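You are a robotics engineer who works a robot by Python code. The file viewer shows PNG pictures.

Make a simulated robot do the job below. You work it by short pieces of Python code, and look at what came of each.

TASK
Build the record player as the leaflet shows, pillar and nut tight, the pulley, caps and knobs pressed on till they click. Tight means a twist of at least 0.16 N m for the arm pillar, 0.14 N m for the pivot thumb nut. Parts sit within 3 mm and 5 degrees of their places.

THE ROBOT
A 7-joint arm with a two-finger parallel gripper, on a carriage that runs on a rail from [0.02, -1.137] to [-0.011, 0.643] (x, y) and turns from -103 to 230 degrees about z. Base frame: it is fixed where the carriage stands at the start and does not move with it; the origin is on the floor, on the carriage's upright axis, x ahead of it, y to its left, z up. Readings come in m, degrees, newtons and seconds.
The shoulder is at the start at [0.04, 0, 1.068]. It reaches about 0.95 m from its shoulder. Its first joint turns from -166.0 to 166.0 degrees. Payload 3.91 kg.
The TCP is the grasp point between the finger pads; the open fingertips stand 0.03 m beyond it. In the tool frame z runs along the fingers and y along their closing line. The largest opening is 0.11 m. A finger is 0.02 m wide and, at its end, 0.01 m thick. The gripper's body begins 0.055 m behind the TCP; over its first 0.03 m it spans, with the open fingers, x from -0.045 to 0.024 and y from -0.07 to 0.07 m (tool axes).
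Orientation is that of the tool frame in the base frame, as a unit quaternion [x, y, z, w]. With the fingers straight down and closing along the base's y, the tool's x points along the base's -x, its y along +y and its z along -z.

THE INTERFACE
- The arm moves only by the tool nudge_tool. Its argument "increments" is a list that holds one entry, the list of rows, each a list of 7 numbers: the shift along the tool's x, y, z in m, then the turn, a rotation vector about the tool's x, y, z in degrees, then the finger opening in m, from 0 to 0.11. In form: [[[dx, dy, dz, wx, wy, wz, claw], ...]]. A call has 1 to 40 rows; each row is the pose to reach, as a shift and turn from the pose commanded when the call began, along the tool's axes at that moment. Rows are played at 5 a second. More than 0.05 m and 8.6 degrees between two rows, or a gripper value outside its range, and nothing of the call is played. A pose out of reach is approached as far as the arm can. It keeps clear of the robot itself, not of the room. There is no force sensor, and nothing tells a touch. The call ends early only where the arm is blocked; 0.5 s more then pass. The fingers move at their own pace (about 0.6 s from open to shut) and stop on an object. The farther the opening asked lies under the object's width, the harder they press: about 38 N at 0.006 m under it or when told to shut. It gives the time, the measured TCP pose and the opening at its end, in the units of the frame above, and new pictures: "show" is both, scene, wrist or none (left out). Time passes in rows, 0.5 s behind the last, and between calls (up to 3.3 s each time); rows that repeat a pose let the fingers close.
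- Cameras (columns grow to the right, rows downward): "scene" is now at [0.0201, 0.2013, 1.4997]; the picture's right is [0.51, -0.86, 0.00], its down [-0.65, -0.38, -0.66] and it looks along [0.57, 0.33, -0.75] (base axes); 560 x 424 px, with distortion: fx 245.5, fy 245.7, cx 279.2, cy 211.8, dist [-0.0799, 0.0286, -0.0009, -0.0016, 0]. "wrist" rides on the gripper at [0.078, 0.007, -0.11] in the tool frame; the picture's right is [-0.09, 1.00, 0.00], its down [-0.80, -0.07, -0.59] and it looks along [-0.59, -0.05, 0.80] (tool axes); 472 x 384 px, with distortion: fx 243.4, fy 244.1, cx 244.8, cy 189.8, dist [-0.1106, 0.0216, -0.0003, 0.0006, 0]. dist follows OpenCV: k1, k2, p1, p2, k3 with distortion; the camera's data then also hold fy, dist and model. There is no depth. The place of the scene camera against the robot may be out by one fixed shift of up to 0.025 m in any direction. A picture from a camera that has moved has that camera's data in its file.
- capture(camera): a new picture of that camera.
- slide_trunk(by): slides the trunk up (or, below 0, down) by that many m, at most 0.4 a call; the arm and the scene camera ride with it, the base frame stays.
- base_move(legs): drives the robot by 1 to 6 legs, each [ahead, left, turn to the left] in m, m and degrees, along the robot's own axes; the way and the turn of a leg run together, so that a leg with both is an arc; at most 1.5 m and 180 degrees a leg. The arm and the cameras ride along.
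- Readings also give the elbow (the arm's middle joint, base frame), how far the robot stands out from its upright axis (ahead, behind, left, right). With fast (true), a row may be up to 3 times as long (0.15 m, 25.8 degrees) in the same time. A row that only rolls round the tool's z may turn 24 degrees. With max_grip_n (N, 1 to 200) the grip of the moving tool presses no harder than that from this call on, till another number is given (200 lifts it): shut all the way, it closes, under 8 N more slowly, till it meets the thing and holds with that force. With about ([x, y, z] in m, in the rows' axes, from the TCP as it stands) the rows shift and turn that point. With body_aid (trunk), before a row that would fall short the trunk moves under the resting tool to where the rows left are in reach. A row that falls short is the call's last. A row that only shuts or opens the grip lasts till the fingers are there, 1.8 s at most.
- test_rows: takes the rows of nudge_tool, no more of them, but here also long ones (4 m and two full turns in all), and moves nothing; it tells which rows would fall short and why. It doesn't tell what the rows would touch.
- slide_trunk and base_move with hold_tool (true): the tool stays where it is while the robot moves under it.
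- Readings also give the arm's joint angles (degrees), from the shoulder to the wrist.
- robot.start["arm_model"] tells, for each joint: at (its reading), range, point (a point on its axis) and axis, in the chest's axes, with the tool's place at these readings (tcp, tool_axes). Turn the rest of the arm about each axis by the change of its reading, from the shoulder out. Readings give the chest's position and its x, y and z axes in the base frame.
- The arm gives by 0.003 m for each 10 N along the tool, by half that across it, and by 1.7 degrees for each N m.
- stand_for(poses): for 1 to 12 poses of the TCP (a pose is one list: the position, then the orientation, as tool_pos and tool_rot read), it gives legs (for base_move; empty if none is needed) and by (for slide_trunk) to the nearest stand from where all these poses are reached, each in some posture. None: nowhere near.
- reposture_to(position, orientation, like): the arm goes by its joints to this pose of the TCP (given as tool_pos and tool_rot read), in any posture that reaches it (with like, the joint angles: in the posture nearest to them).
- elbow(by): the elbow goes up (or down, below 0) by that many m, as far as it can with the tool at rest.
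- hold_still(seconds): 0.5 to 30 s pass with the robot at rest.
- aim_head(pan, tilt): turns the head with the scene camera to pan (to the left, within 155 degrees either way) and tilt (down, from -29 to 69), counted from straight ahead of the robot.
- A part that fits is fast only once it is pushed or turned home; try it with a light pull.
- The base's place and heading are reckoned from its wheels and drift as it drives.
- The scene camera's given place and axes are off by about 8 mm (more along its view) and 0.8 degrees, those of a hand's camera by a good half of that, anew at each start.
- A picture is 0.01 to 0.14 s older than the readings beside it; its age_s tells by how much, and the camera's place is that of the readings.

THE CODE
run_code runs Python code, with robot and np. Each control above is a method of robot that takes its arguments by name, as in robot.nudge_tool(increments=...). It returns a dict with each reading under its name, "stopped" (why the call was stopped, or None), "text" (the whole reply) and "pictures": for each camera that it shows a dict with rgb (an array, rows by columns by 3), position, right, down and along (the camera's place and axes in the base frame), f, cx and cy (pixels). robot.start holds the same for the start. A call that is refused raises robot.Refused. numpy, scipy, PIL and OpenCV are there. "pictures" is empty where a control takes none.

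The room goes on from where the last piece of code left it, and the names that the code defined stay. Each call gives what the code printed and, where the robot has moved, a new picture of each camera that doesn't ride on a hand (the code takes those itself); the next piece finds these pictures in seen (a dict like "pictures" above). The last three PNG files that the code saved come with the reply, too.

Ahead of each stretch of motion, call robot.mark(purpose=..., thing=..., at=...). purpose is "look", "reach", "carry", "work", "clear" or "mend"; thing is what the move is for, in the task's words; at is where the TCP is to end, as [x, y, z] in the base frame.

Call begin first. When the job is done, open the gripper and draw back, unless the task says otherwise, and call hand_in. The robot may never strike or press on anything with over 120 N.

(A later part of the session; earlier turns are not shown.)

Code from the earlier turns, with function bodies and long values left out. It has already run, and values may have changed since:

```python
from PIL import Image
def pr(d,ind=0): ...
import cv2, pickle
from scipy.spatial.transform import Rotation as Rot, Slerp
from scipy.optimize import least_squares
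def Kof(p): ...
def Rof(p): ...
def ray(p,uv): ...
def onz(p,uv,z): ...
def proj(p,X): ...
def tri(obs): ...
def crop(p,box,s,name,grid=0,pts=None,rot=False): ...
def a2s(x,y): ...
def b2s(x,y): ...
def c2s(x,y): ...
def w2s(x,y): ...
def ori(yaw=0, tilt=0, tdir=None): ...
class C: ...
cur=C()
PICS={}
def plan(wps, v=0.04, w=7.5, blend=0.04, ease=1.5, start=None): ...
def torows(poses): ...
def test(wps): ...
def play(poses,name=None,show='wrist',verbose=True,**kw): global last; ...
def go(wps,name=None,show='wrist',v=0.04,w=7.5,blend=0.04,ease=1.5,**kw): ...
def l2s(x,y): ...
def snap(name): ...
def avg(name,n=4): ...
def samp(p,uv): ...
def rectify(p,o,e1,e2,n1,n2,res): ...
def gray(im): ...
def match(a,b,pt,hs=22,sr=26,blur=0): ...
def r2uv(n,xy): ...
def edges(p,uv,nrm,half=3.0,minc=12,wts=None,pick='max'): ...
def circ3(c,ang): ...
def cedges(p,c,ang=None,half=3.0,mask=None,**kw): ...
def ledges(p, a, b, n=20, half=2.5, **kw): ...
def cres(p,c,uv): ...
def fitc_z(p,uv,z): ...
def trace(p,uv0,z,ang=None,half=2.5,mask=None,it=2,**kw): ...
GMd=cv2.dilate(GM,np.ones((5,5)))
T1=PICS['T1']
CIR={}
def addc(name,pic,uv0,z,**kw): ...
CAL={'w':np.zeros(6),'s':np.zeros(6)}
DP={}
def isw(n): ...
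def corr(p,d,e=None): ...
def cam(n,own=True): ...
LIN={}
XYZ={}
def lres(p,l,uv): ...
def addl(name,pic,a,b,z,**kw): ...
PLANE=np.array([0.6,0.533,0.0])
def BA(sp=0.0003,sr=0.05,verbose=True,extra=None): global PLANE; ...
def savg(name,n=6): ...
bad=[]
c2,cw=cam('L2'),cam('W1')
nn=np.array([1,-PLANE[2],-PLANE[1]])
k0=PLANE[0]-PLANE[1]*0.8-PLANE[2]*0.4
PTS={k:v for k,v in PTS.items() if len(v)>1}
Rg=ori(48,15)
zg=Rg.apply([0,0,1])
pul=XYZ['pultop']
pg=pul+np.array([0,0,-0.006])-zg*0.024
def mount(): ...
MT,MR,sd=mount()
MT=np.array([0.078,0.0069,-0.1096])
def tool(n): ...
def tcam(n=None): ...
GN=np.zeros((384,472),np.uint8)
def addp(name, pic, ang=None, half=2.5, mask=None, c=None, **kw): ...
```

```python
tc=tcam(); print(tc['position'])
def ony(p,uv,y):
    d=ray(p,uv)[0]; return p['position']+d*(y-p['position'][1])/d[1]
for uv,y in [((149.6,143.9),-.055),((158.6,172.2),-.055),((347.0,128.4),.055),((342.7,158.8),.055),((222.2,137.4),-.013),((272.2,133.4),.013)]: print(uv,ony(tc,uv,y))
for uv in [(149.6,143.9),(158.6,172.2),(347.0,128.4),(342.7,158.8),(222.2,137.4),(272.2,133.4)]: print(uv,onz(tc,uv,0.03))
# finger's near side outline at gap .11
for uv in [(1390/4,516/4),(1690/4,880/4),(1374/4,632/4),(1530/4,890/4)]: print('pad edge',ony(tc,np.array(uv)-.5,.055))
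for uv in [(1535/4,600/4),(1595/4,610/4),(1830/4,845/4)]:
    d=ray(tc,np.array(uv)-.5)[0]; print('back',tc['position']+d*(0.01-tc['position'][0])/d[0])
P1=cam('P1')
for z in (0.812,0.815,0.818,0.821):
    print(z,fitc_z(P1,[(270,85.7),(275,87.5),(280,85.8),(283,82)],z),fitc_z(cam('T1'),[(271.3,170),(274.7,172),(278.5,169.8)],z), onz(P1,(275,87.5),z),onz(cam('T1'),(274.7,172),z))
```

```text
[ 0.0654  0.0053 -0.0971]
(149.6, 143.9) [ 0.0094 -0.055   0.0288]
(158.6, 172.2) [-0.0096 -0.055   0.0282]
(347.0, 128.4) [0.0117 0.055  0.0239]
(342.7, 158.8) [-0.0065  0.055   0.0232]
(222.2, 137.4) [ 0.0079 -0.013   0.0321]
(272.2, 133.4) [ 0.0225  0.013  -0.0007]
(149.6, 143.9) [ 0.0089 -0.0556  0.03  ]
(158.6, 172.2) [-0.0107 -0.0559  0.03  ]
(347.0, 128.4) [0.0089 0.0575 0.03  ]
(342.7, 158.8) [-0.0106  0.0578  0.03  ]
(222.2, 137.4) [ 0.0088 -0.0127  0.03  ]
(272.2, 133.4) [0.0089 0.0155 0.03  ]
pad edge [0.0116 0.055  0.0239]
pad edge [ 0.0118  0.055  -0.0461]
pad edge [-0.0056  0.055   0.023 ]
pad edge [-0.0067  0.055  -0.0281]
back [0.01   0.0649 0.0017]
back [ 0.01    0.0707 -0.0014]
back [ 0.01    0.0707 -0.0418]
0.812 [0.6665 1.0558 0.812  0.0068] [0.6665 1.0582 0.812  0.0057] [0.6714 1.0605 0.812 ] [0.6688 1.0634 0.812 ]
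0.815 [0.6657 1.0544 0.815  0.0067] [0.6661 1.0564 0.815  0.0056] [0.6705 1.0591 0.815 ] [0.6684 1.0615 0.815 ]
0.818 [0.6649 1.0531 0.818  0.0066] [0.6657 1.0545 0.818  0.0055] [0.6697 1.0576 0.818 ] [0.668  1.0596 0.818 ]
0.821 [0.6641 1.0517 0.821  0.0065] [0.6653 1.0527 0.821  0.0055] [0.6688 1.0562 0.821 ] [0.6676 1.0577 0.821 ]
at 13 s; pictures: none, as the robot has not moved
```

```python
FO=[((149.6,143.9),-1,1,.1101),((158.6,172.2),-1,-1,.1101),((347.0,128.4),1,1,.1101),((342.7,158.8),1,-1,.1101),((222.2,137.4),-1,1,.0261),((272.2,133.4),1,1,.0261)]
TC0=dict(PICS['P1']); TC0['position']=MT; TC0['right'],TC0['down'],TC0['along']=MR.as_matrix().T
def fextra(x,cs,cc,ll,pp):
    t=corr(TC0,x[:6]); X=onz(t,[f[0] for f in FO],ZT)
    sy=np.array([f[1] for f in FO]); sx=np.array([f[2] for f in FO]); g=np.array([f[3] for f in FO])
    yy=X[:,1]-sy*g/2; yy-=sy*(yy*sy).mean(); xx=X[:,0]-sx*0.0097
    return {'fy':yy/0.0003,'fx':xx/0.0007}
ZT=0.029
for k in ['teal']: CIR[k]['obs'].pop('S1b',None)
LIN['trayback']['obs'].pop('W1',None); PTS.pop('pultop')
BA(sp=0.0002,sr=0.03,extra=fextra)
print(onz(tcam(),[f[0] for f in FO],ZT))
def bias(n): return tool(n)[0]-PICS[n]['cp']
c=CIR['pul']['c']; Rg=ori(48,15); zg=Rg.apply([0,0,1]); u48=np.array([np.cos(np.radians(48)),np.sin(np.radians(48)),0])
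pg=c[:3]+np.array([0,0,-0.006])+zg*(0.0062-ZT)+0.0015*u48
print(pg,bias('P1'))
b=bias('P1')
go([(pg-b-zg*0.03,Rg,0.022,0.03),(pg-b,Rg,0.022,0.012)],'P2'); avg('P2')
t,R=tool('P2'); print('tool',t,(t-pg)*1e3)
P2=cam('P2')
crop(P2,(160,60,340,220),8,'a.png',grid=10,pts=np.vstack([proj(P2,circ3(c,np.arange(0,360,20))),proj(P2,circ3(CIR['mat']['c'],np.arange(0,120,3)))]))
```

```text
cost 97.7519593517587 w mm [-1.6244  2.6373 17.923 ] deg [-0.1313  0.0142 -0.2515] sd [0.1825 0.2922 0.4253] [0.0555 0.047  0.042 ]
s [18.1979  3.0757  5.671 ] [-0.4277  0.4604 -0.4801] plane [ 0.6261  0.5744 -0.0235]
  L1 [ 0.    0.04 -0.02] [ 0.01  0.   -0.01]
  L2 [-0.08 -0.08  0.04] [-0.02  0.    0.01]
  P1 [-0.06  0.09 -0.11] [-0.01 -0.   -0.01]
  T1 [-0.05 -0.05  0.04] [0.   0.01 0.01]
  W1 [0.22 0.   0.04] [ 0.01 -0.01 -0.  ]
  mat [0.6316 0.964  0.8307 0.0901] [0.3 0.3 0.6 0.1]
  rec [0.6354 0.7569 0.8287 0.0876] [1.  0.3 1.3 0.3]
  blue [0.7021 0.867  0.8153 0.016 ] [0.4 0.3 0.7 0.1]
  grey [0.4398 0.8122 0.8333 0.0279] [0.4 0.5 1.4 0.1]
  platter [0.6284 1.1723 0.8503 0.0958] [0.3 0.7 0.7 0.3]
  pul [0.6996 1.0463 0.8247 0.0071] [0.5 0.5 0.9 0.1]
  trayback [-1.5548  0.7548  0.8122] [1.7 1.7 1.2]
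  bluehole [0.7022 0.867  0.8158] [0.7 0.4 1.3]
  bushhole [0.476  0.6728 0.8199] [1.3 0.6 3.8]
{'priorw': 1.5, 'pul_T1': 1.4, 'bluehole_S1': 1.1}
[[ 0.0096 -0.056   0.029 ]
 [-0.0098 -0.0563  0.029 ]
 [ 0.0096  0.0559  0.029 ]
 [-0.0097  0.0562  0.029 ]
 [ 0.0095 -0.0136  0.029 ]
 [ 0.0096  0.0142  0.029 ]]
[0.6967 1.043  0.8407] [-0.0003  0.0015 -0.0013]
P2 t 14.6 pos [0.6965 1.0421 0.843 ] err mm [-0.4  0.6  1. ] rot err [-0.09  0.1   0.22] gap 0.0222 J [-30.6, 78.3, 1.6, 28.5, 3.5, 59.0, -19.1] chest z 1.0674
tool [0.6972 1.0419 0.8422] [ 0.5753 -1.1873  1.5285]
at 15 s; pictures: scene, a.png
```

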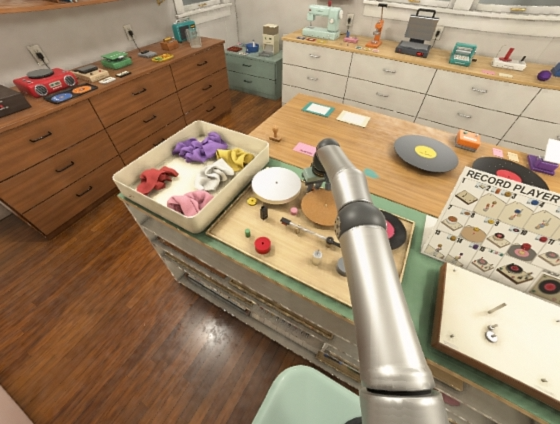

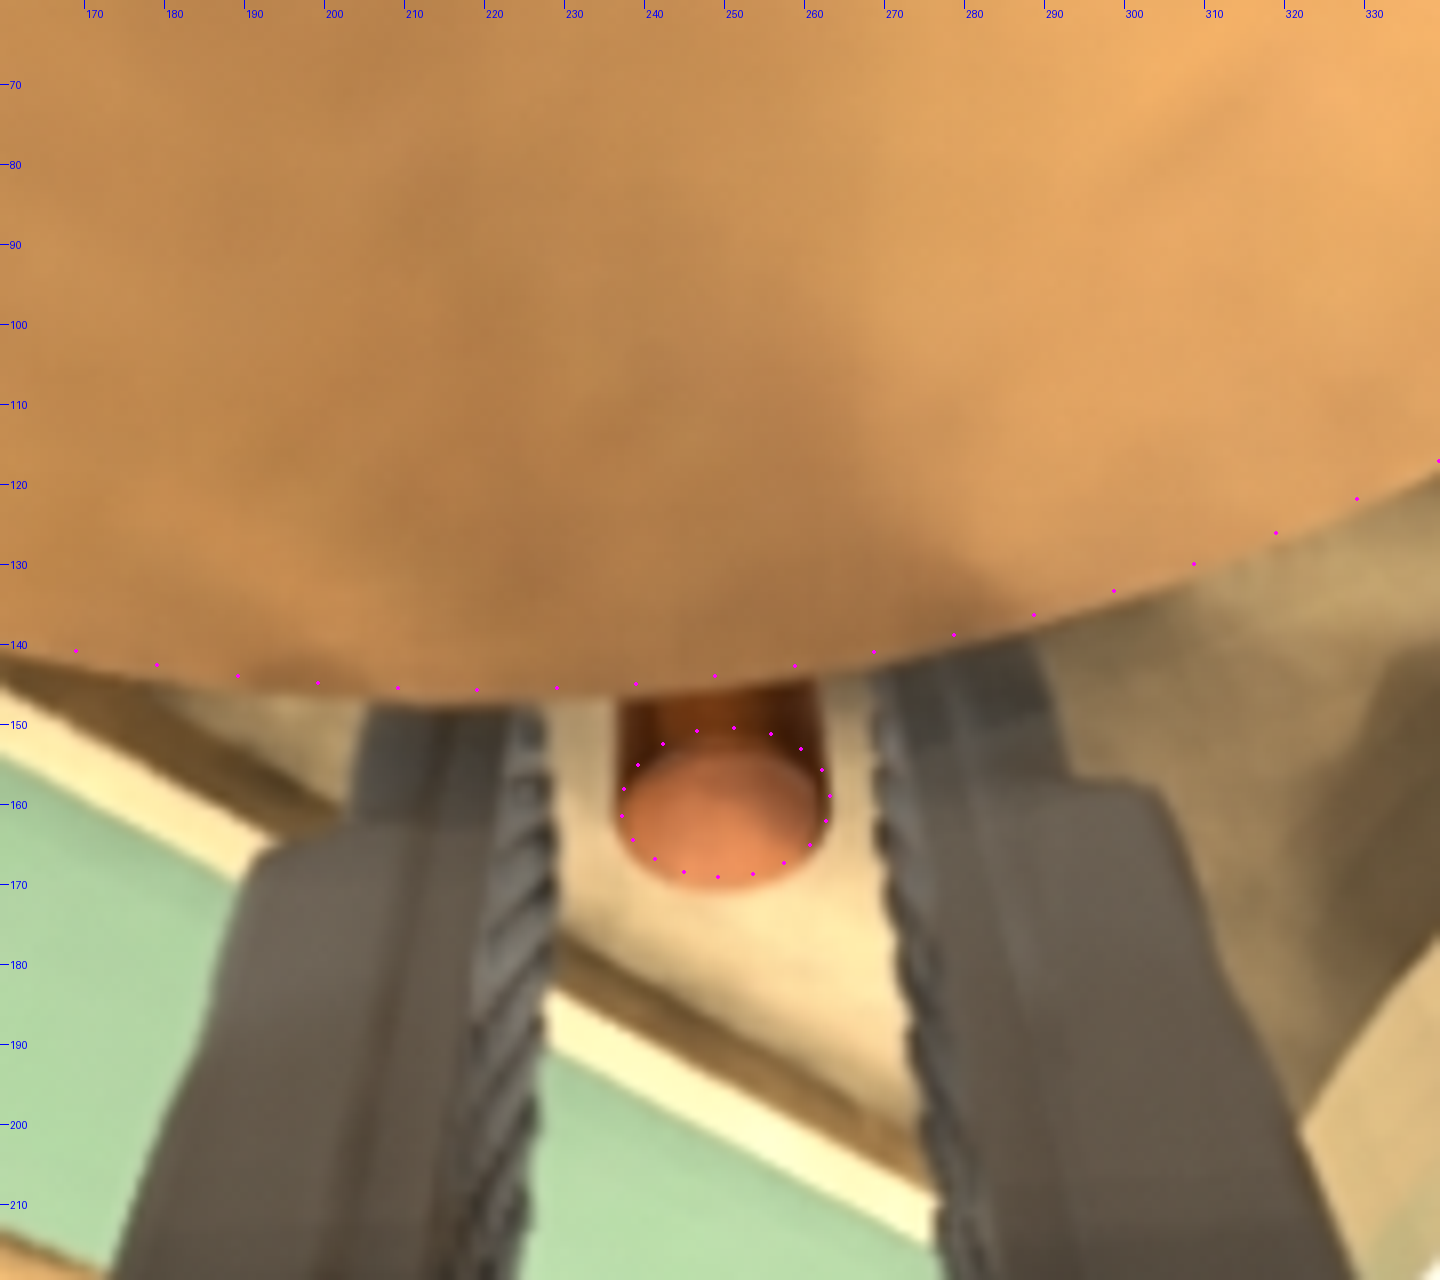

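```python
GN2=np.zeros((384,472),np.uint8); GN2[215:]=1
addp('mat','P2',ang=np.arange(0,360,2),mask=GN2,half=3.5); addp('pul','P2',ang=np.arange(0,360,15),half=3)
GN3=GN2.copy(); GN3[130:,:335]=1
addp('platter','P2',ang=np.arange(0,360,3),mask=GN3,half=4)
addl('trayback','P2',(5,53),(185,167),0.811,half=4)
BA(sp=0.0002,sr=0.03,extra=fextra)
robot.mark(purpose='reach',thing='motor pulley',at=list(cur.p))
play([(cur.p,cur.R,0.005)],'P3'); avg('P3')
crop(PICS['P2'],(0,0,472,250),3,'b.png',grid=20,pts=np.vstack([CIR[k]['obs']['P2'] for k in CIR if 'P2' in CIR[k]['obs']]+[LIN['trayback']['obs']['P2']]))
crop(PICS['P3'],(200,110,300,200),10,'a.png',grid=10)
```

```text
mat P2 [0.6321 0.964  0.8307 0.0909] d mm [ 0.6 -0.1  0.   0.7] 61 0.13
pul P2 [0.7008 1.0472 0.8247 0.0072] d mm [1.2 0.9 0.  0.2] 16 0.21
platter P2 [0.6284 1.1749 0.8503 0.0958] d mm [-0.1  2.6  0.  -0.1] 13 0.09
trayback P2 [ 1.4762 -0.6408  0.811 ] 7 2.01
cost 207.4605847015565 w mm [-1.6392  2.6339 17.4105] deg [-0.1557  0.0129 -0.2   ] sd [0.1744 0.2799 0.4161] [0.0473 0.0413 0.0395]
s [16.4519  3.3101  7.5055] [-0.3549  0.6328 -0.3285] plane [ 0.6253  0.5728 -0.0226]
  L1 [ 0.02 -0.03  0.02] [ 0.01 -0.   -0.02]
  L2 [-0.1  -0.02  0.02] [-0.02  0.    0.01]
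  P1 [0.06 0.   0.21] [ 0.01 -0.    0.  ]
  P2 [-0.16 -0.02 -0.56] [-0.01  0.02 -0.03]
  T1 [-0.06 -0.01  0.18] [ 0.01 -0.    0.04]
  W1 [ 0.27  0.07 -0.06] [ 0.01 -0.   -0.01]
  mat [0.6315 0.9639 0.8314 0.0901] [0.3 0.2 0.6 0.1]
  rec [0.6349 0.7568 0.8296 0.0874] [1.  0.3 1.3 0.3]
  blue [0.702  0.8669 0.8159 0.016 ] [0.4 0.3 0.6 0.1]
  grey [0.4398 0.8124 0.8335 0.0279] [0.4 0.5 1.4 0.1]
  platter [0.6282 1.1701 0.8528 0.095 ] [0.3 0.5 0.6 0.2]
  pul [0.6991 1.0457 0.8262 0.007 ] [0.3 0.3 0.6 0. ]
  trayback [-1.5574  0.7538  0.8095] [1.7 1.7 0.9]
  bluehole [0.7021 0.8669 0.8165] [0.6 0.4 1.3]
  bushhole [0.4761 0.6729 0.8192] [1.3 0.6 3.8]
{'priorw': 1.5, 'dp_P2': 1.3, 'platter_T1': 1.2, 'pul_T1': 1.5, 'trayback_P2': 7.8}
P3 t 15.1 pos [0.6969 1.0428 0.8414] err mm [-0.   1.3 -0.6] rot err [-0.09  0.1   0.22] gap 0.0139 J [-30.6, 78.3, 1.6, 28.6, 3.5, 58.9, -19.1] chest z 1.0674
at 15 s; pictures: scene, b.png, a.png
```

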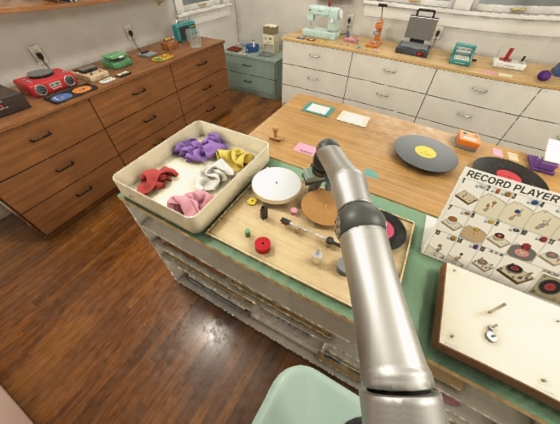

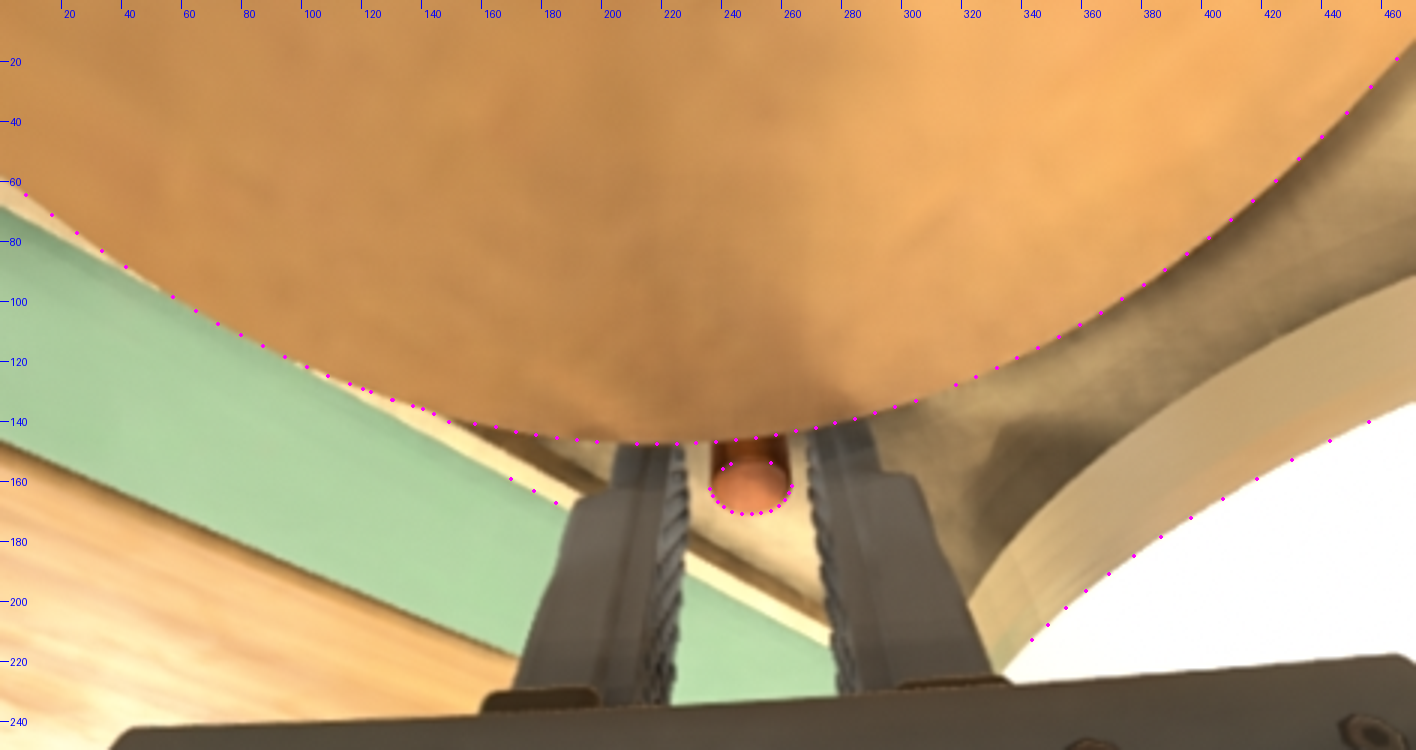

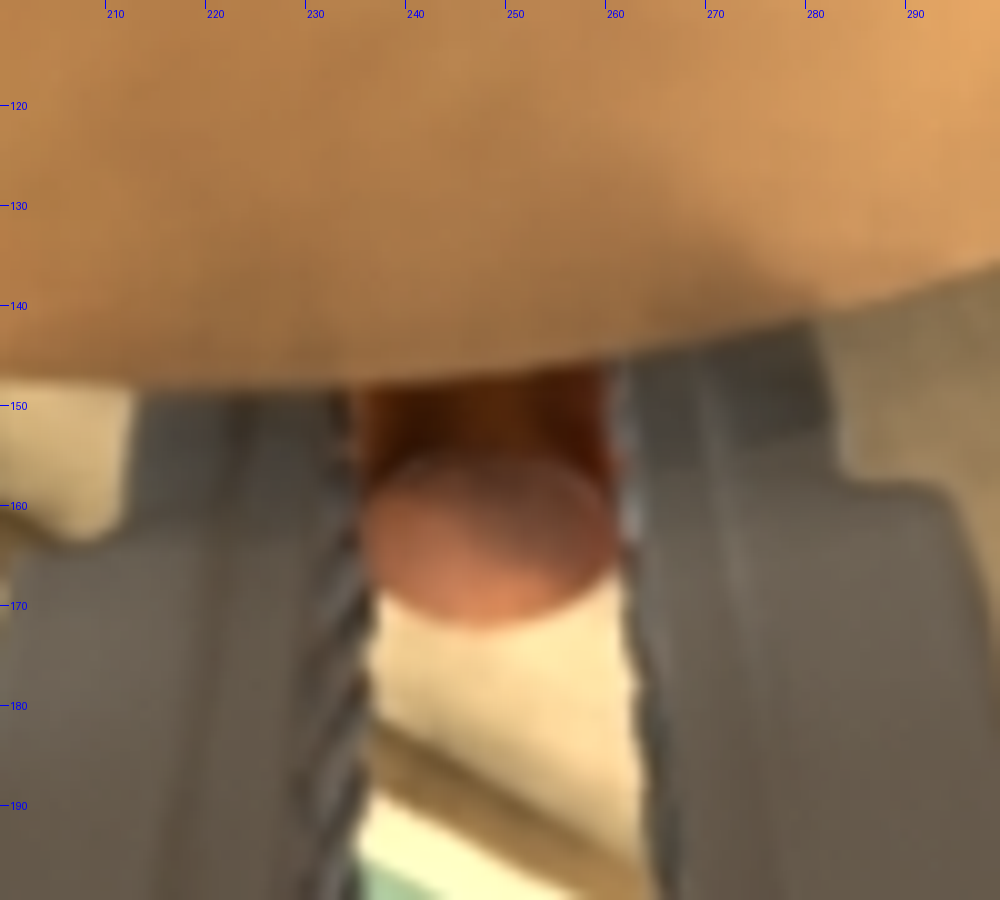

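```python
def avg(name,n=4):
    q=PICS[name]; ps=[robot.capture(camera='wrist')['pictures']['wrist'] for i in range(n)]
    d=np.array(ps[-1]['position'])-np.array(q['position'])
    if np.abs(d).max()>1e-5: print('settled by',d*1e3)
    for k in ('position','right','down','along'): q[k]=ps[-1][k]
    q['f32']=np.mean([p['rgb'].astype(np.float32) for p in ps],0); q['rgb']=np.clip(q['f32']+.5,0,255).astype(np.uint8); return q
avg('P3'); print(PICS['P3']['position']-PICS['P2']['position'])
LIN['trayback']['obs'].pop('P2')
cw,cs_=cam('W1'),cam('S1b')
for n,a,b in [('spinbot',(61,128),(1396,850)),('spintop',(31.5,148),(1462,817)),('motor',(31,80),(1408,945)),('idlertop',(30,104),(1426,901)),('k3',(81,25.5),(1246,944))]:
    print(n,tri([(cw,a),(cs_,c2s(*b))]))
pm=np.array([0.41,0.44,0.0])
Rp=ori(0,15)
wp=[(cur.p-zg*0.07+np.array([0,0,0.005]),cur.R,None,0.03),([0.55,0.85,0.98],ori(30,15),None),([0.40,0.515,0.985],Rp,None)]
robot.mark(purpose='carry',thing='motor pulley',at=[0.405,0.44,0.90])
go(wp,'M1',blend=0.06,v=0.045); avg('M1')
crop(PICS['M1'],(0,0,472,250),4,'a.png',grid=20)
```

```text
[-0.0009 -0.0001 -0.0021]
spinbot (array([0.4815, 0.4228, 0.8514]), [array([-0.2,  0.2]), array([-0.2,  0. ])])
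spintop (array([0.4814, 0.4226, 0.9126]), [array([-0.1,  0.1]), array([-0.1,  0. ])])
motor (array([0.4124, 0.4216, 0.86  ]), [array([-0.5,  0.4]), array([-0.4,  0. ])])
idlertop (array([0.4367, 0.4214, 0.8783]), [array([ 0.3, -0.3]), array([ 0.2, -0. ])])
k3 (array([0.3665, 0.5106, 0.8536]), [array([-0.9,  0.3]), array([-0.5, -0.1])])
M1 t 19.2 pos [0.4003 0.5155 0.9847] err mm [ 0.3  0.5 -0.3] rot err [0.   0.18 0.  ] gap 0.0139 J [4.1, 7.3, -15.9, 134.4, 16.6, 25.5, -34.1] chest z 1.0686
at 19 s; pictures: scene, a.png
```

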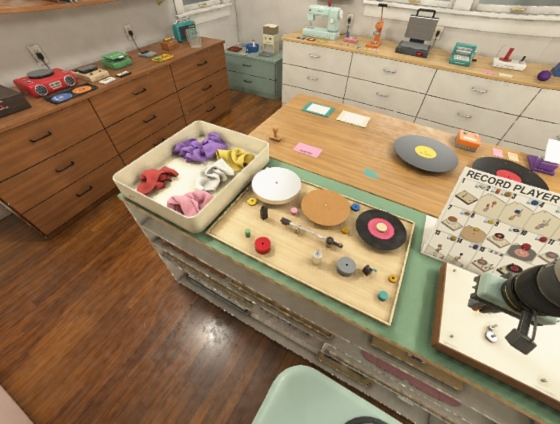

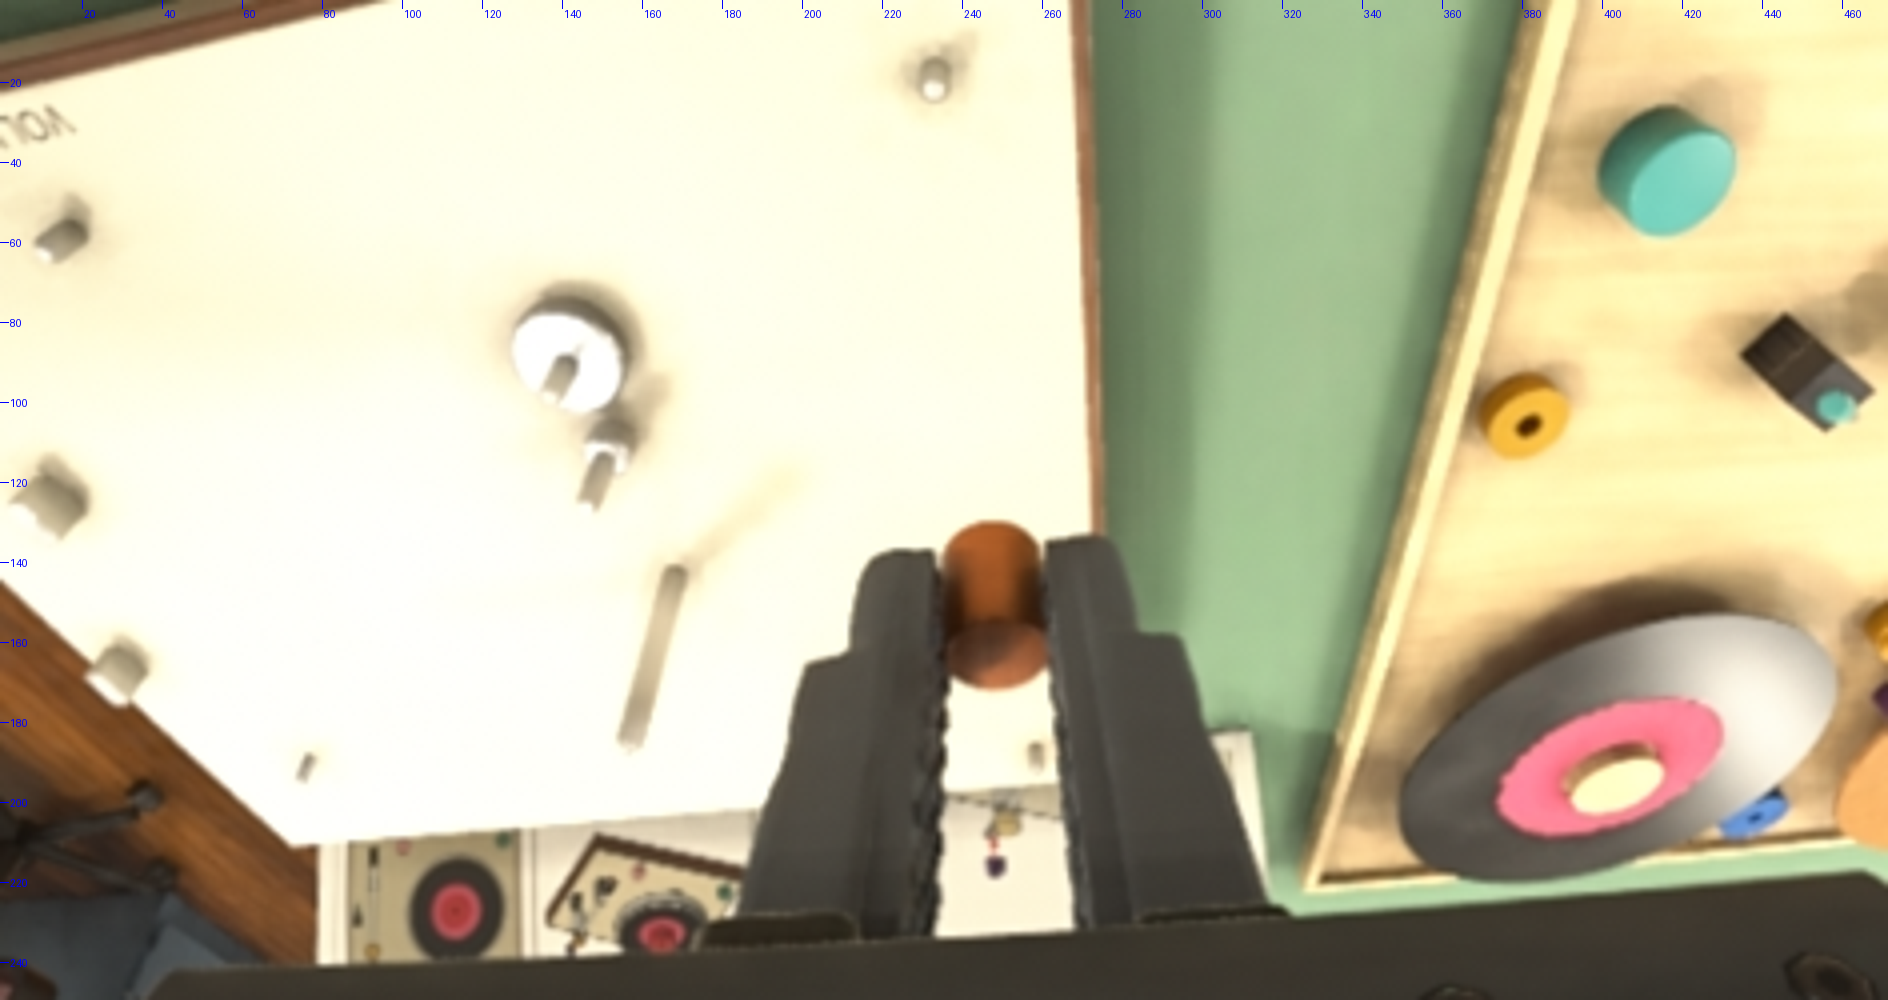

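```python
def enh(p,lo=120,hi=255):
    return np.clip((p.get('f32',p['rgb'].astype(np.float32))-lo)*255/(hi-lo),0,255).astype(np.uint8)
crop(PICS['M1'],(115,65,190,195),10,'a.png',grid=10)
crop(PICS['M1'],(220,120,280,180),16,'b.png',grid=10)
```

```text
at 19 s; pictures: a.png, b.png
```

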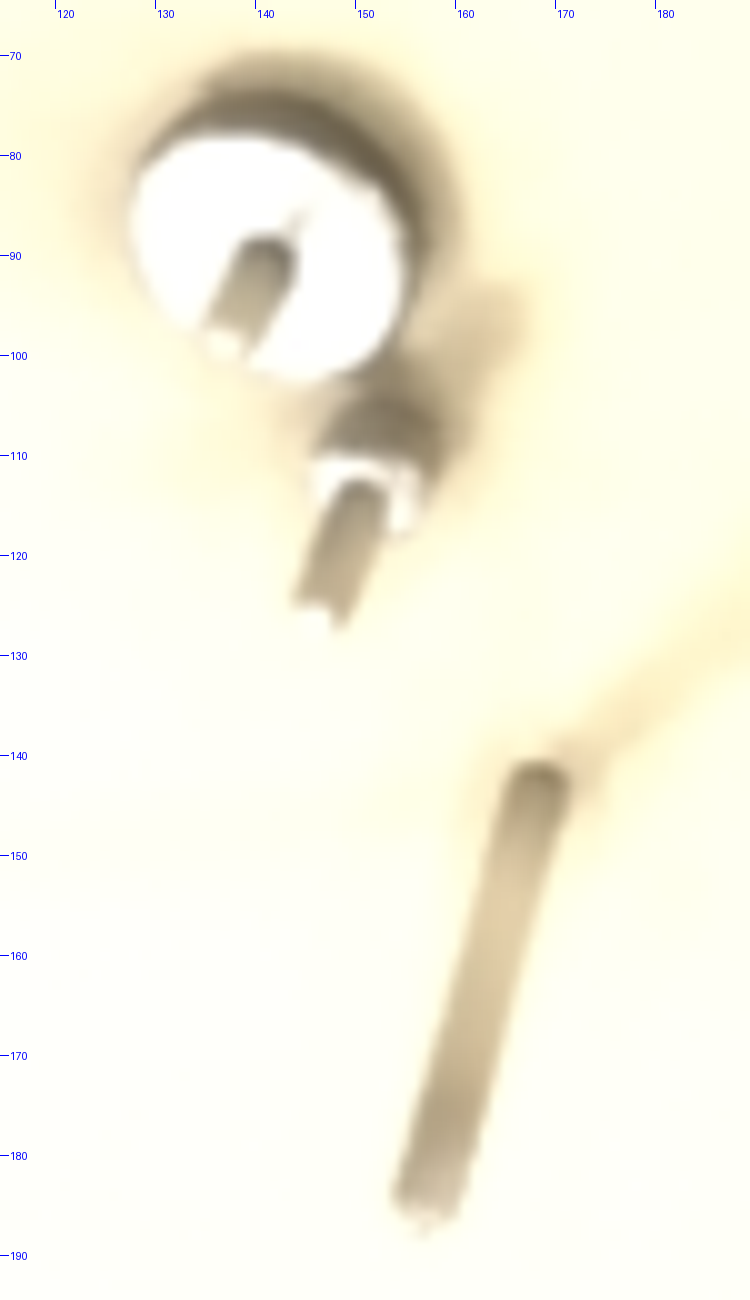

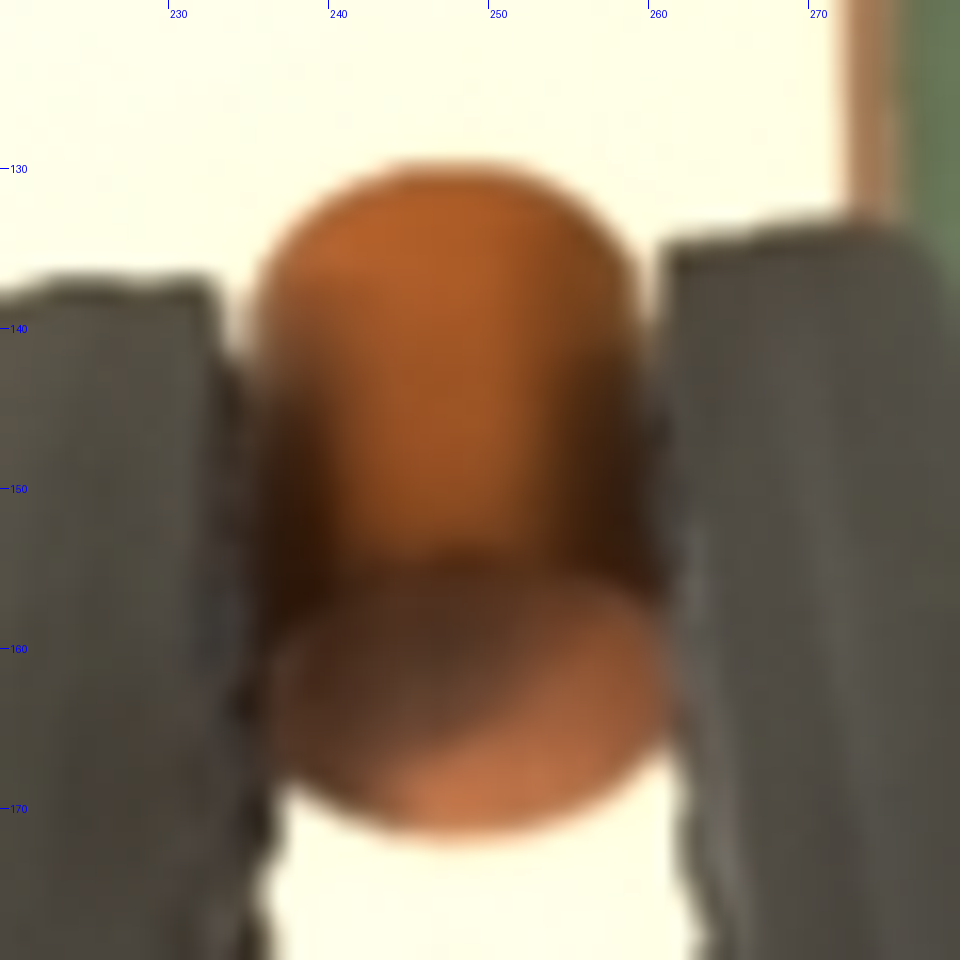

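```python
PIN={}
def pinres(p,xy,uv):
    d=ray(p,uv); o=np.array(p['position']); h=np.linalg.norm(d[:,:2],axis=1); s=((xy-o[:2])@d[:,:2].T)/h**2
    z=o[2]+s*d[:,2]; X=np.c_[np.tile(xy,(len(z),1)),z]; q=proj(p,X).reshape(-1,2); tg=proj(p,X+[0,0,1e-4]).reshape(-1,2)-q; m=np.c_[tg[:,1],-tg[:,0]]; m/=np.linalg.norm(m,axis=1)[:,None]
    return ((uv-q)*m).sum(1)
def zat(p,xy,uv):
    d=ray(p,uv); o=np.array(p['position']); h=np.linalg.norm(d[:,:2],axis=1); s=((np.array(xy)-o[:2])@d[:,:2].T)/h**2
    return (o[2]+s*d[:,2]).squeeze()
def addpin(name,pic,a,b,w,n=8,half=1.6,xy=None,**kw):
    p=cam(pic); d=ray(p,[a,b]); t=np.linspace(0,1,n)[:,None]; uv=proj(p,np.array(p['position'])+d[0]*(1-t)+d[1]*t)
    tg=np.gradient(uv,axis=0); nr=np.c_[tg[:,1],-tg[:,0]]; nr/=np.linalg.norm(nr,axis=1)[:,None]
    e1_,i1=edges(p,uv+nr*w/2,nr,half,minc=6,**kw); e2_,i2=edges(p,uv-nr*w/2,-nr,half,minc=6,**kw)
    k,j1,j2=np.intersect1d(i1,i2,return_indices=True); m=(e1_[j1]+e2_[j2])/2; wd=np.linalg.norm(e1_[j1]-e2_[j2],axis=1)
    PIN.setdefault(name,{'xy':np.array(xy if xy is not None else [0,0.]),'obs':{}})['obs'][pic]=m
    r=pinres(p,PIN[name]['xy'],m); X=np.r_[PIN[name]['xy'],float(np.mean(zat(p,PIN[name]['xy'],m)))]
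    print(name,pic,len(m),'w px',np.round(wd.mean(),2),'mm',np.round(wd.mean()*((X-p['position'])@p['along'])/243.7*1e3,2),'res',np.round(r.mean(),2),np.round(r.std(),2))
def BA(sp=0.0004,sr=0.04,verbose=True,extra=fextra,nfev=15,only=None):
    global PLANE
    cn=[k for k in CIR if len(CIR[k]['obs'])>1 or CIR[k].get('use')]; ln=[k for k in LIN if len(LIN[k]['obs'])>1]; pn=[k for k in PTS if not k.startswith('lf')]; lf=[k for k in PTS if k.startswith('lf')]; qn=[k for k in PIN if len(PIN[k]['obs'])>1]
    pics=sorted({n for k in PTS for n in PTS[k]}|{n for k in cn for n in CIR[k]['obs']}|{n for k in ln for n in LIN[k]['obs']}|{n for k in qn for n in PIN[k]['obs']})
    wp=[n for n in pics if isw(n)]
    for k in pn:
        if k not in XYZ: XYZ[k]=tri([(cam(n),uv) for n,uv in PTS[k].items()])[0]
    V={'w':CAL['w'],'s':CAL['s'],'pl':PLANE}
    V.update({('dp',n):DP.get(n,np.zeros(6)) for n in wp}); V.update({('c',k):CIR[k]['c'] for k in cn}); V.update({('l',k):LIN[k]['l'] for k in ln}); V.update({('p',k):XYZ[k] for k in pn}); V.update({('q',k):PIN[k]['xy'] for k in qn})
    V={k:np.array(v,float) for k,v in V.items()}
    off={};i=0
    for k in V: off[k]=i; i+=len(V[k])
    N=i
    def ck(n): return ['w',('dp',n)] if isw(n) else ['s']
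    cache={}
    def gc(n,V):
        key=(n,)+tuple(V[k].tobytes() for k in ck(n))
        if key not in cache: cache[key]=corr(PICS[n],*[V[k] for k in ck(n)])
        return cache[key]
    B=[('priorw',['w'],lambda V:V['w']/np.r_[0.005,0.005,0.015,[0.009]*3]),('priors',['s'],lambda V:V['s']/np.r_[[0.02]*3,[0.014]*3])]
    for n in wp: B.append(('dp_'+n,[('dp',n)],lambda V,n=n:V[('dp',n)]/np.r_[[PICS[n].get('sp',sp)]*3,[np.radians(sr)]*3]))
    lfu={n:(np.array([i for i,k in enumerate(lf) if n in PTS[k]]),np.array([PTS[k][n] for k in lf if n in PTS[k]])) for n in ('L1','L2','W1')}
    def lfr(V,n):
        c2=gc('L2',V); d=ray(c2,lfu['L2'][1]); oo=c2['position']; x=V['pl']; nn=np.array([1,-x[2],-x[1]]); k0=x[0]-x[1]*0.8-x[2]*0.4
        X=oo+d*((k0-oo@nn)/(d@nn))[:,None]; return (proj(gc(n,V),X[lfu[n][0]])-lfu[n][1]).ravel()/0.5
    for n in ('L1','W1'): B.append(('lf_'+n,['w','pl',('dp','L2'),('dp',n)],lambda V,n=n:lfr(V,n)))
    for k in cn:
        for n,e in CIR[k]['obs'].items(): B.append((k+'_'+n,ck(n)+[('c',k)],lambda V,n=n,k=k,e=e:cres(gc(n,V),V[('c',k)],e)/(0.12*np.sqrt(max(len(e),5)/4))))
        if 'r' in CIR[k]: B.append((k+'_r',[('c',k)],lambda V,k=k:(V[('c',k)][3:]-CIR[k]['r'])/0.0002))
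    for k in ln:
        for n,e in LIN[k]['obs'].items(): B.append((k+'_'+n,ck(n)+[('l',k)],lambda V,n=n,k=k,e=e:lres(gc(n,V),V[('l',k)],e)/(0.25*np.sqrt(len(e)/2))))
    for k in pn:
        for n,uv in PTS[k].items(): B.append((k+'_'+n,ck(n)+[('p',k)],lambda V,n=n,k=k,uv=uv:(proj(gc(n,V),V[('p',k)])-np.array(uv))/0.35))
    for k in qn:
        for n,e in PIN[k]['obs'].items(): B.append((k+'_'+n,ck(n)+[('q',k)],lambda V,n=n,k=k,e=e:pinres(gc(n,V),V[('q',k)],e)/(0.2*np.sqrt(len(e)))))
    if extra: B.append(('fing',['w'],lambda V:np.concatenate(list(extra(V['w'],0,0,0,0).values()))))
    for it in range(nfev):
        H=np.zeros((N,N));g=np.zeros(N);cost=0;rms={}
        for nm,ks,f in B:
            r=f(V); J=[];ix=[]
            for k in ks:
                v0=V[k]
                for j in range(len(v0)):
                    v=v0.copy(); v[j]+=1e-6; V[k]=v; J.append((f(V)-r)/1e-6); ix.append(off[k]+j)
                V[k]=v0
            J=np.array(J).T; q=(r**2).sum(); wt=1/np.sqrt(1+q/max(9,1.5*len(r))) if not nm.startswith('prior') else 1
            H[np.ix_(ix,ix)]+=wt*J.T@J; g[ix]+=wt*J.T@r; cost+=q; rms[nm]=q
        H+=np.eye(N)*1e2; dx=-np.linalg.solve(H,g); cache.clear()
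        for k in V: V[k]=V[k]+dx[off[k]:off[k]+len(V[k])]
        if np.abs(dx).max()<2e-5: break
    sd=np.sqrt(np.diag(np.linalg.inv(H))); S={k:sd[off[k]:off[k]+len(V[k])] for k in V}
    CAL['w'],CAL['s'],PLANE=V['w'],V['s'],V['pl']
    print('it',it,'cost',round(cost),'w mm',V['w'][:3]*1e3,'deg',np.degrees(V['w'][3:]),'sd',np.round(S['w'][:3]*1e3,2),np.round(np.degrees(S['w'][3:]),3))
    for k in V:
        if isinstance(k,str): continue
        t,n=k
        if t=='dp': DP[n]=V[k]
        if t=='c': CIR[n]['c']=V[k]
        if t=='l': LIN[n]['l']=V[k]
        if t=='p': XYZ[n]=V[k]
        if t=='q': PIN[n]['xy']=V[k]
        if verbose and (only is None or n in only):
            if t=='dp': print('  dp',n,np.round(V[k][:3]*1e3,2),np.round(np.degrees(V[k][3:]),2))
            else: print(' ',t,n,V[k],np.round(S[k]*1e3,1))
    print('big',{k:round(float(v)) for k,v in rms.items() if v>9})
PICS['P2']['sp']=0.0015
addpin('spin','M1',(167,147),(158,180),6.3,n=12,xy=(0.4815,0.4228)); addpin('spin','W1',(57,131),(36,145),4.2,n=10,half=1.2)
addpin('idl','M1',(149.7,116),(147,123),5.5,n=5,xy=(0.4367,0.4214)); addpin('idl','W1',(37,100.2),(32.5,102.6),3.6,n=4,half=1.2)
addpin('mot','M1',(140.3,92),(138.2,96),5.6,n=4,xy=(0.4124,0.4216))
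addc('mothouse','M1',[(127.5,86),(138,77.7),(154.5,91),(145,102.3)],0.857,half=1.5,ang=np.arange(0,360,10))
addc('mothouse','W1',[(22.3,77),(28,70.3),(41.3,82),(36,89.5)],0.857,half=1.2,ang=np.arange(0,360,15))
addp('teal','M1',ang=np.arange(0,360,12),c=[0.4061,0.6858,0.825,0.0127]); addp('rec','M1',mask=(np.mgrid[:384,:472][0]>218)); addp('recpost','M1',ang=np.arange(0,360,12),c=[0.6354,0.7569,0.836,0.0188])
addp('bush','M1',ang=np.arange(0,360,12),c=[0.476,0.6728,0.816,0.012],half=1.8); addp('bush','W1',ang=np.arange(0,360,15),c=[0.476,0.6728,0.816,0.012],half=1.8)
PTS['bushhole']['M1']=(381.5,105.8); PTS['bluehole']['M1']=(438,203.7)
BA()
```

```text
spin M1 12 w px 6.42 mm 6.56 res 0.3 0.04
spin W1 10 w px 5.14 mm 6.29 res -0.02 0.03
idl M1 5 w px 6.17 mm 5.64 res 0.63 0.05
idl W1 4 w px 4.93 mm 5.71 res 0.03 0.05
mot M1 4 w px 6.27 mm 5.3 res 0.07 0.01
mothouse M1 [0.4012 0.4202 0.857  0.0125] 29 0.22
mothouse W1 [0.3993 0.413  0.857  0.013 ] 24 0.52
teal M1 [0.4058 0.6839 0.825  0.0123] d mm [-0.3 -1.9  0.  -0.4] 27 0.21
rec M1 [0.6354 0.7569 0.8296 0.0875] d mm [0.4 0.  0.  0.1] 44 0.24
recpost M1 [0.6379 0.7586 0.836  0.0184] d mm [ 2.5  1.7  0.  -0.4] 30 0.13
bush M1 [0.4772 0.6722 0.816  0.0119] d mm [ 1.2 -0.6  0.  -0.1] 30 0.11
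bush W1 [0.4773 0.6724 0.816  0.012 ] d mm [ 1.3 -0.4  0.  -0. ] 21 0.16
it 4 cost 390 w mm [-1.742   2.6194 18.0206] deg [-0.1214  0.0441 -0.2559] sd [0.19 0.31 0.59] [0.06  0.057 0.054]
  dp L1 [-0.03  0.09 -0.01] [ 0.01  0.   -0.01]
  dp L2 [-0.1  -0.08 -0.07] [-0.    0.    0.01]
  dp M1 [-0.2  -0.11  0.29] [-0.01  0.   -0.01]
  dp P1 [-0.15  0.05  0.02] [ 0.01 -0.01  0.01]
  dp P2 [-0.27  0.16 -1.17] [-0.01  0.03 -0.03]
  dp T1 [0.03 0.01 0.1 ] [ 0.01 -0.01  0.04]
  dp W1 [ 0.5   0.04 -0.25] [ 0.01 -0.01 -0.01]
  c mat [0.6317 0.9641 0.8303 0.0902] [0.4 0.4 0.8 0.2]
  c rec [0.6348 0.7568 0.8294 0.0873] [0.7 0.4 0.9 0.2]
  c recpost [0.6355 0.7569 0.8371 0.0183] [0.8 0.4 0.9 0.1]
  c blue [0.7024 0.8671 0.8148 0.0161] [0.5 0.4 0.8 0.1]
  c grey [0.44   0.8123 0.8328 0.0279] [0.5 0.5 1.3 0.1]
  c teal [0.4066 0.6853 0.8225 0.0126] [0.4 0.3 0.9 0.1]
  c platter [0.6282 1.1708 0.8516 0.0952] [0.4 0.8 0.8 0.3]
  c pul [0.6994 1.0462 0.8251 0.007 ] [0.5 0.6 0.8 0. ]
  c mothouse [0.4131 0.4209 0.857  0.0121] [0.6 0.6 0.9 0.1]
  c bush [0.4776 0.6723 0.8152 0.0119] [0.5 0.3 0.9 0.1]
  l trayback [-1.5541  0.7556  0.812 ] [2.2 2.1 1.5]
  p bluehole [0.7027 0.8672 0.8145] [0.7 0.5 1. ]
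  p bushhole [0.4777 0.6723 0.8148] [0.7 0.5 1.2]
  q spin [0.4822 0.4227] [0.7 0.6]
  q idl [0.4374 0.4215] [0.7 0.7]
big {'mat_T1': 12, 'mat_W1': 12, 'mat_S1': 38, 'rec_S1': 9, 'rec_M1': 15, 'teal_W1': 12, 'teal_M1': 19, 'platter_T1': 17, 'pul_T1': 27, 'pul_P2': 12, 'mothouse_M1': 17, 'mothouse_W1': 93, 'bush_W1': 9}
at 19 s; pictures: none, as the robot has not moved
```

```python
CIR['mothouse']['obs'].pop('W1'); CIR['pul']['obs'].pop('T1'); CIR['mat']['obs'].pop('S1')
addp('mat','P3',ang=np.arange(0,360,2),mask=GN2,half=2.5); addp('platter','P3',ang=np.arange(0,360,3),mask=GN3,half=3)
BA(only=['P2','P3','pul','spin','idl','mat'])
def ctool(n):
    # tool pose from the calibrated, refined camera pose
    p=cam(n); t=tcam(); R=Rot.from_matrix(Rof(p)@Rof(t).T); return p['position']-R.apply(t['position']),R
M1=cam('M1'); t3,R3=ctool('P3'); tm,Rm=ctool('M1')
top_t=R3.inv().apply(CIR['pul']['c'][:3]-t3); print('top in tool',top_t,'axis',R3.inv().apply([0,0,1]),Rm.inv().apply([0,0,1]))
top=tm+Rm.apply(top_t); print(top)
def fit_held(p,c,ang,half=2.5,**kw):
    c=np.array(c,float)
    for i in range(3):
        e=cedges(p,c,ang,half if i==0 else 1.5,**kw)
        s=least_squares(lambda x:cres(p,np.array([x[0],x[1],c[2],c[3]]),e),c[:2],loss='soft_l1',f_scale=0.2,x_scale=1e-3); c[:2]=s.x
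    return c,e,cres(p,c,e).std()
ct,e,s=fit_held(M1,[*top,0.007],np.r_[-60:61:8]); print(ct,s)
allp=[e]
for h in (0.018,0.02,0.022,0.024):
    cb,e,s=fit_held(M1,[ct[0],ct[1],ct[2]-h,0.007],np.r_[105:256:8],half=4); print(h,cb,s)
allp.append(e)
mxy=np.array([0.4131,0.4209])
print('mot top',zat(M1,mxy,(136.8,98.9)),'idl top',zat(M1,PIN['idl']['xy'],(145.9,127)),'idl shoulder',zat(M1,PIN['idl']['xy'],(150.8,114.5)),'spin top',zat(M1,PIN['spin']['xy'],(156.7,186.5)),'spin bot',zat(M1,PIN['spin']['xy'],(168.2,143)))
```

```text
mat P3 [0.6317 0.9638 0.8303 0.0897] d mm [-0.  -0.3  0.  -0.5] 61 0.13
platter P3 [0.6271 1.1699 0.8516 0.0952] d mm [-1.  -0.9  0.  -0. ] 13 0.08
it 3 cost 221 w mm [-1.7301  2.7606 18.0341] deg [-0.0691  0.0351 -0.2365] sd [0.19 0.31 0.57] [0.056 0.053 0.05 ]
  dp P2 [-0.48 -0.07 -1.25] [ 0.    0.01 -0.02]
  dp P3 [0.19 0.21 0.08] [-0.01  0.04 -0.04]
  c mat [0.6316 0.964  0.8303 0.0902] [0.4 0.4 0.7 0.1]
  c pul [0.699  1.0457 0.8254 0.007 ] [0.5 0.5 0.8 0. ]
  q spin [0.4819 0.423 ] [0.7 0.7]
  q idl [0.4372 0.4218] [0.7 0.7]
big {'mat_T1': 14, 'mat_W1': 12, 'rec_M1': 15, 'teal_W1': 13, 'teal_M1': 19, 'platter_T1': 15, 'pul_P2': 12}
top in tool [-0.0004  0.0008  0.0155] axis [-0.2587 -0.0004 -0.966 ] [-0.2549  0.0011 -0.967 ]
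[0.4043 0.5157 0.9687]
[0.404  0.515  0.9687 0.007 ] 0.051250084229466725
0.018 [0.4031 0.515  0.9507 0.007 ] 0.05070693956672752
0.02 [0.4046 0.515  0.9487 0.007 ] 0.07453820531780873
0.022 [0.4061 0.5149 0.9467 0.007 ] 0.11786940452377245
0.024 [0.4076 0.5149 0.9447 0.007 ] 0.16667131460240545
mot top 0.8714282608978677 idl top 0.8793851737581473 idl shoulder 0.8598330906628551 spin top 0.9127623492951534 spin bot 0.8498152712280467
at 19 s; pictures: none, as the robot has not moved
```

```python
HB=Rm.inv().apply(np.array([0.4043,0.515,0.9487])-tm); print(HB)
def held(n,HB): t,R=ctool(n); return t+R.apply(HB)
mxy=CIR['mothouse']['c'][:2].copy(); print(mxy)
tg=np.r_[mxy,0.886]; d=tg-held('M1',HB)
robot.mark(purpose='carry',thing='motor pulley',at=list(cur.p+d-[0,0,0.028]))
go([(cur.p+d+[0,0.01,0.02],None,None),(cur.p+d,None,None,0.015)],'M2',v=0.035); avg('M2')
print('held',held('M2',HB))
M2=cam('M2'); crop(M2,(190,60,310,200),9,'a.png',grid=10,pts=np.vstack([proj(M2,circ3(CIR['mothouse']['c'],np.arange(0,360,20))),proj(M2,circ3([*mxy,0.8714,0.0025],np.arange(0,360,45)))]))
```

```text
[0.0047 0.0002 0.0348]
[0.4131 0.4209]
M2 t 20.9 pos [0.4085 0.4226 0.9231] err mm [-0.3  1.7  0.8] rot err [0.   0.18 0.  ] gap 0.0139 J [21.2, 20.9, -12.0, 128.5, 34.6, 21.8, -63.6] chest z 1.0682
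held [0.4125 0.4214 0.8885]
at 21 s; pictures: scene, a.png
```

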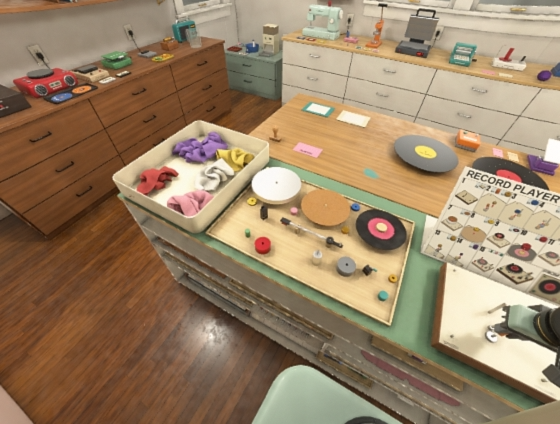

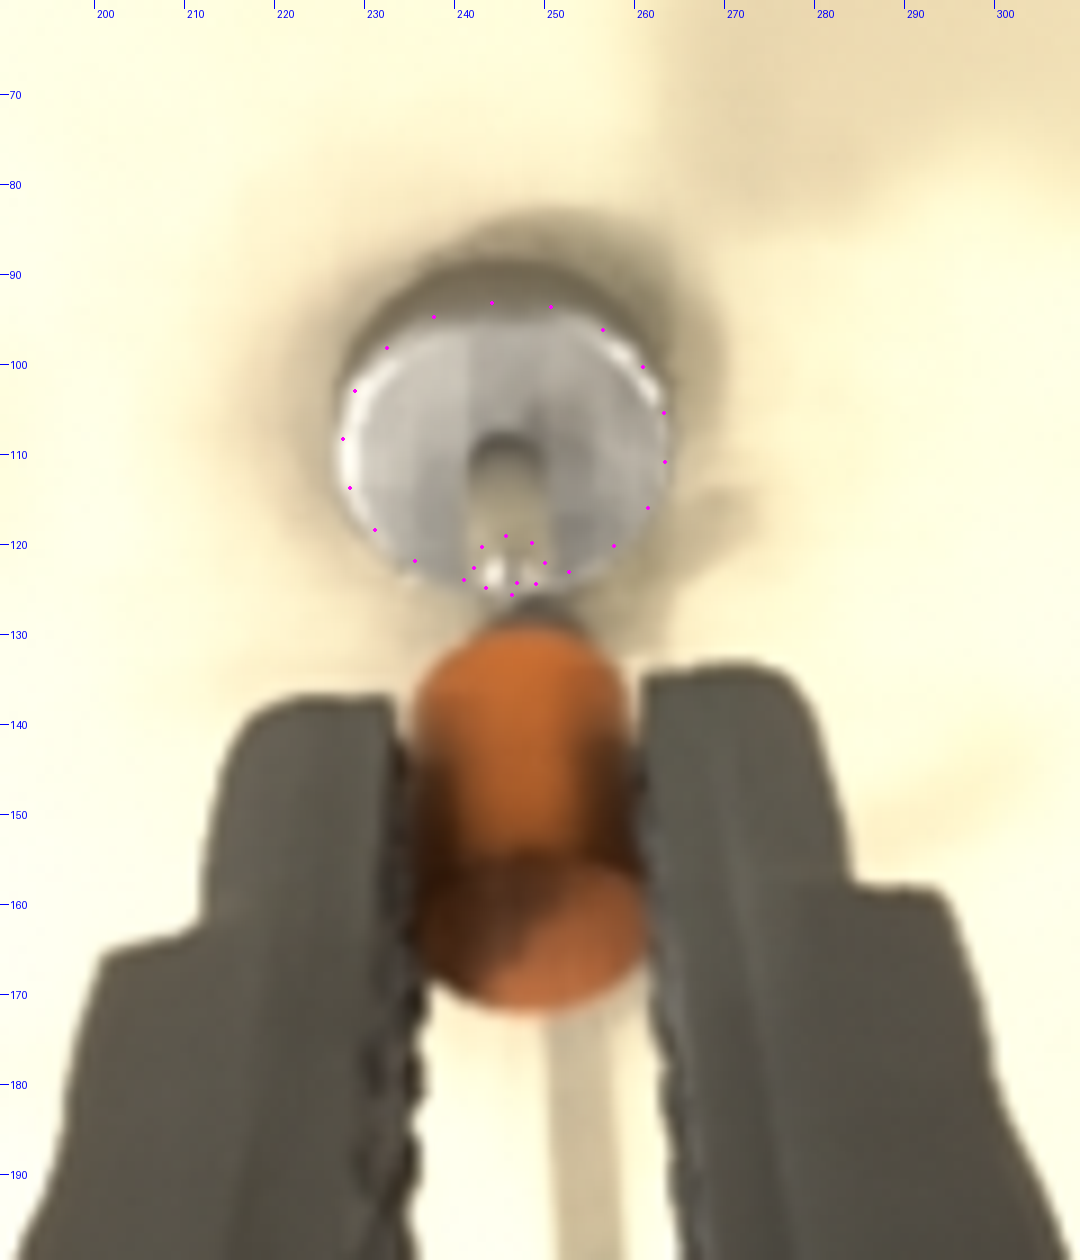

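```python
crop(PICS['M2'],(0,0,472,250),4,'a.png',grid=20)
crop(PICS['M1'],(0,0,100,220),6,'b.png',grid=10)
```

```text
at 21 s; pictures: a.png, b.png
```

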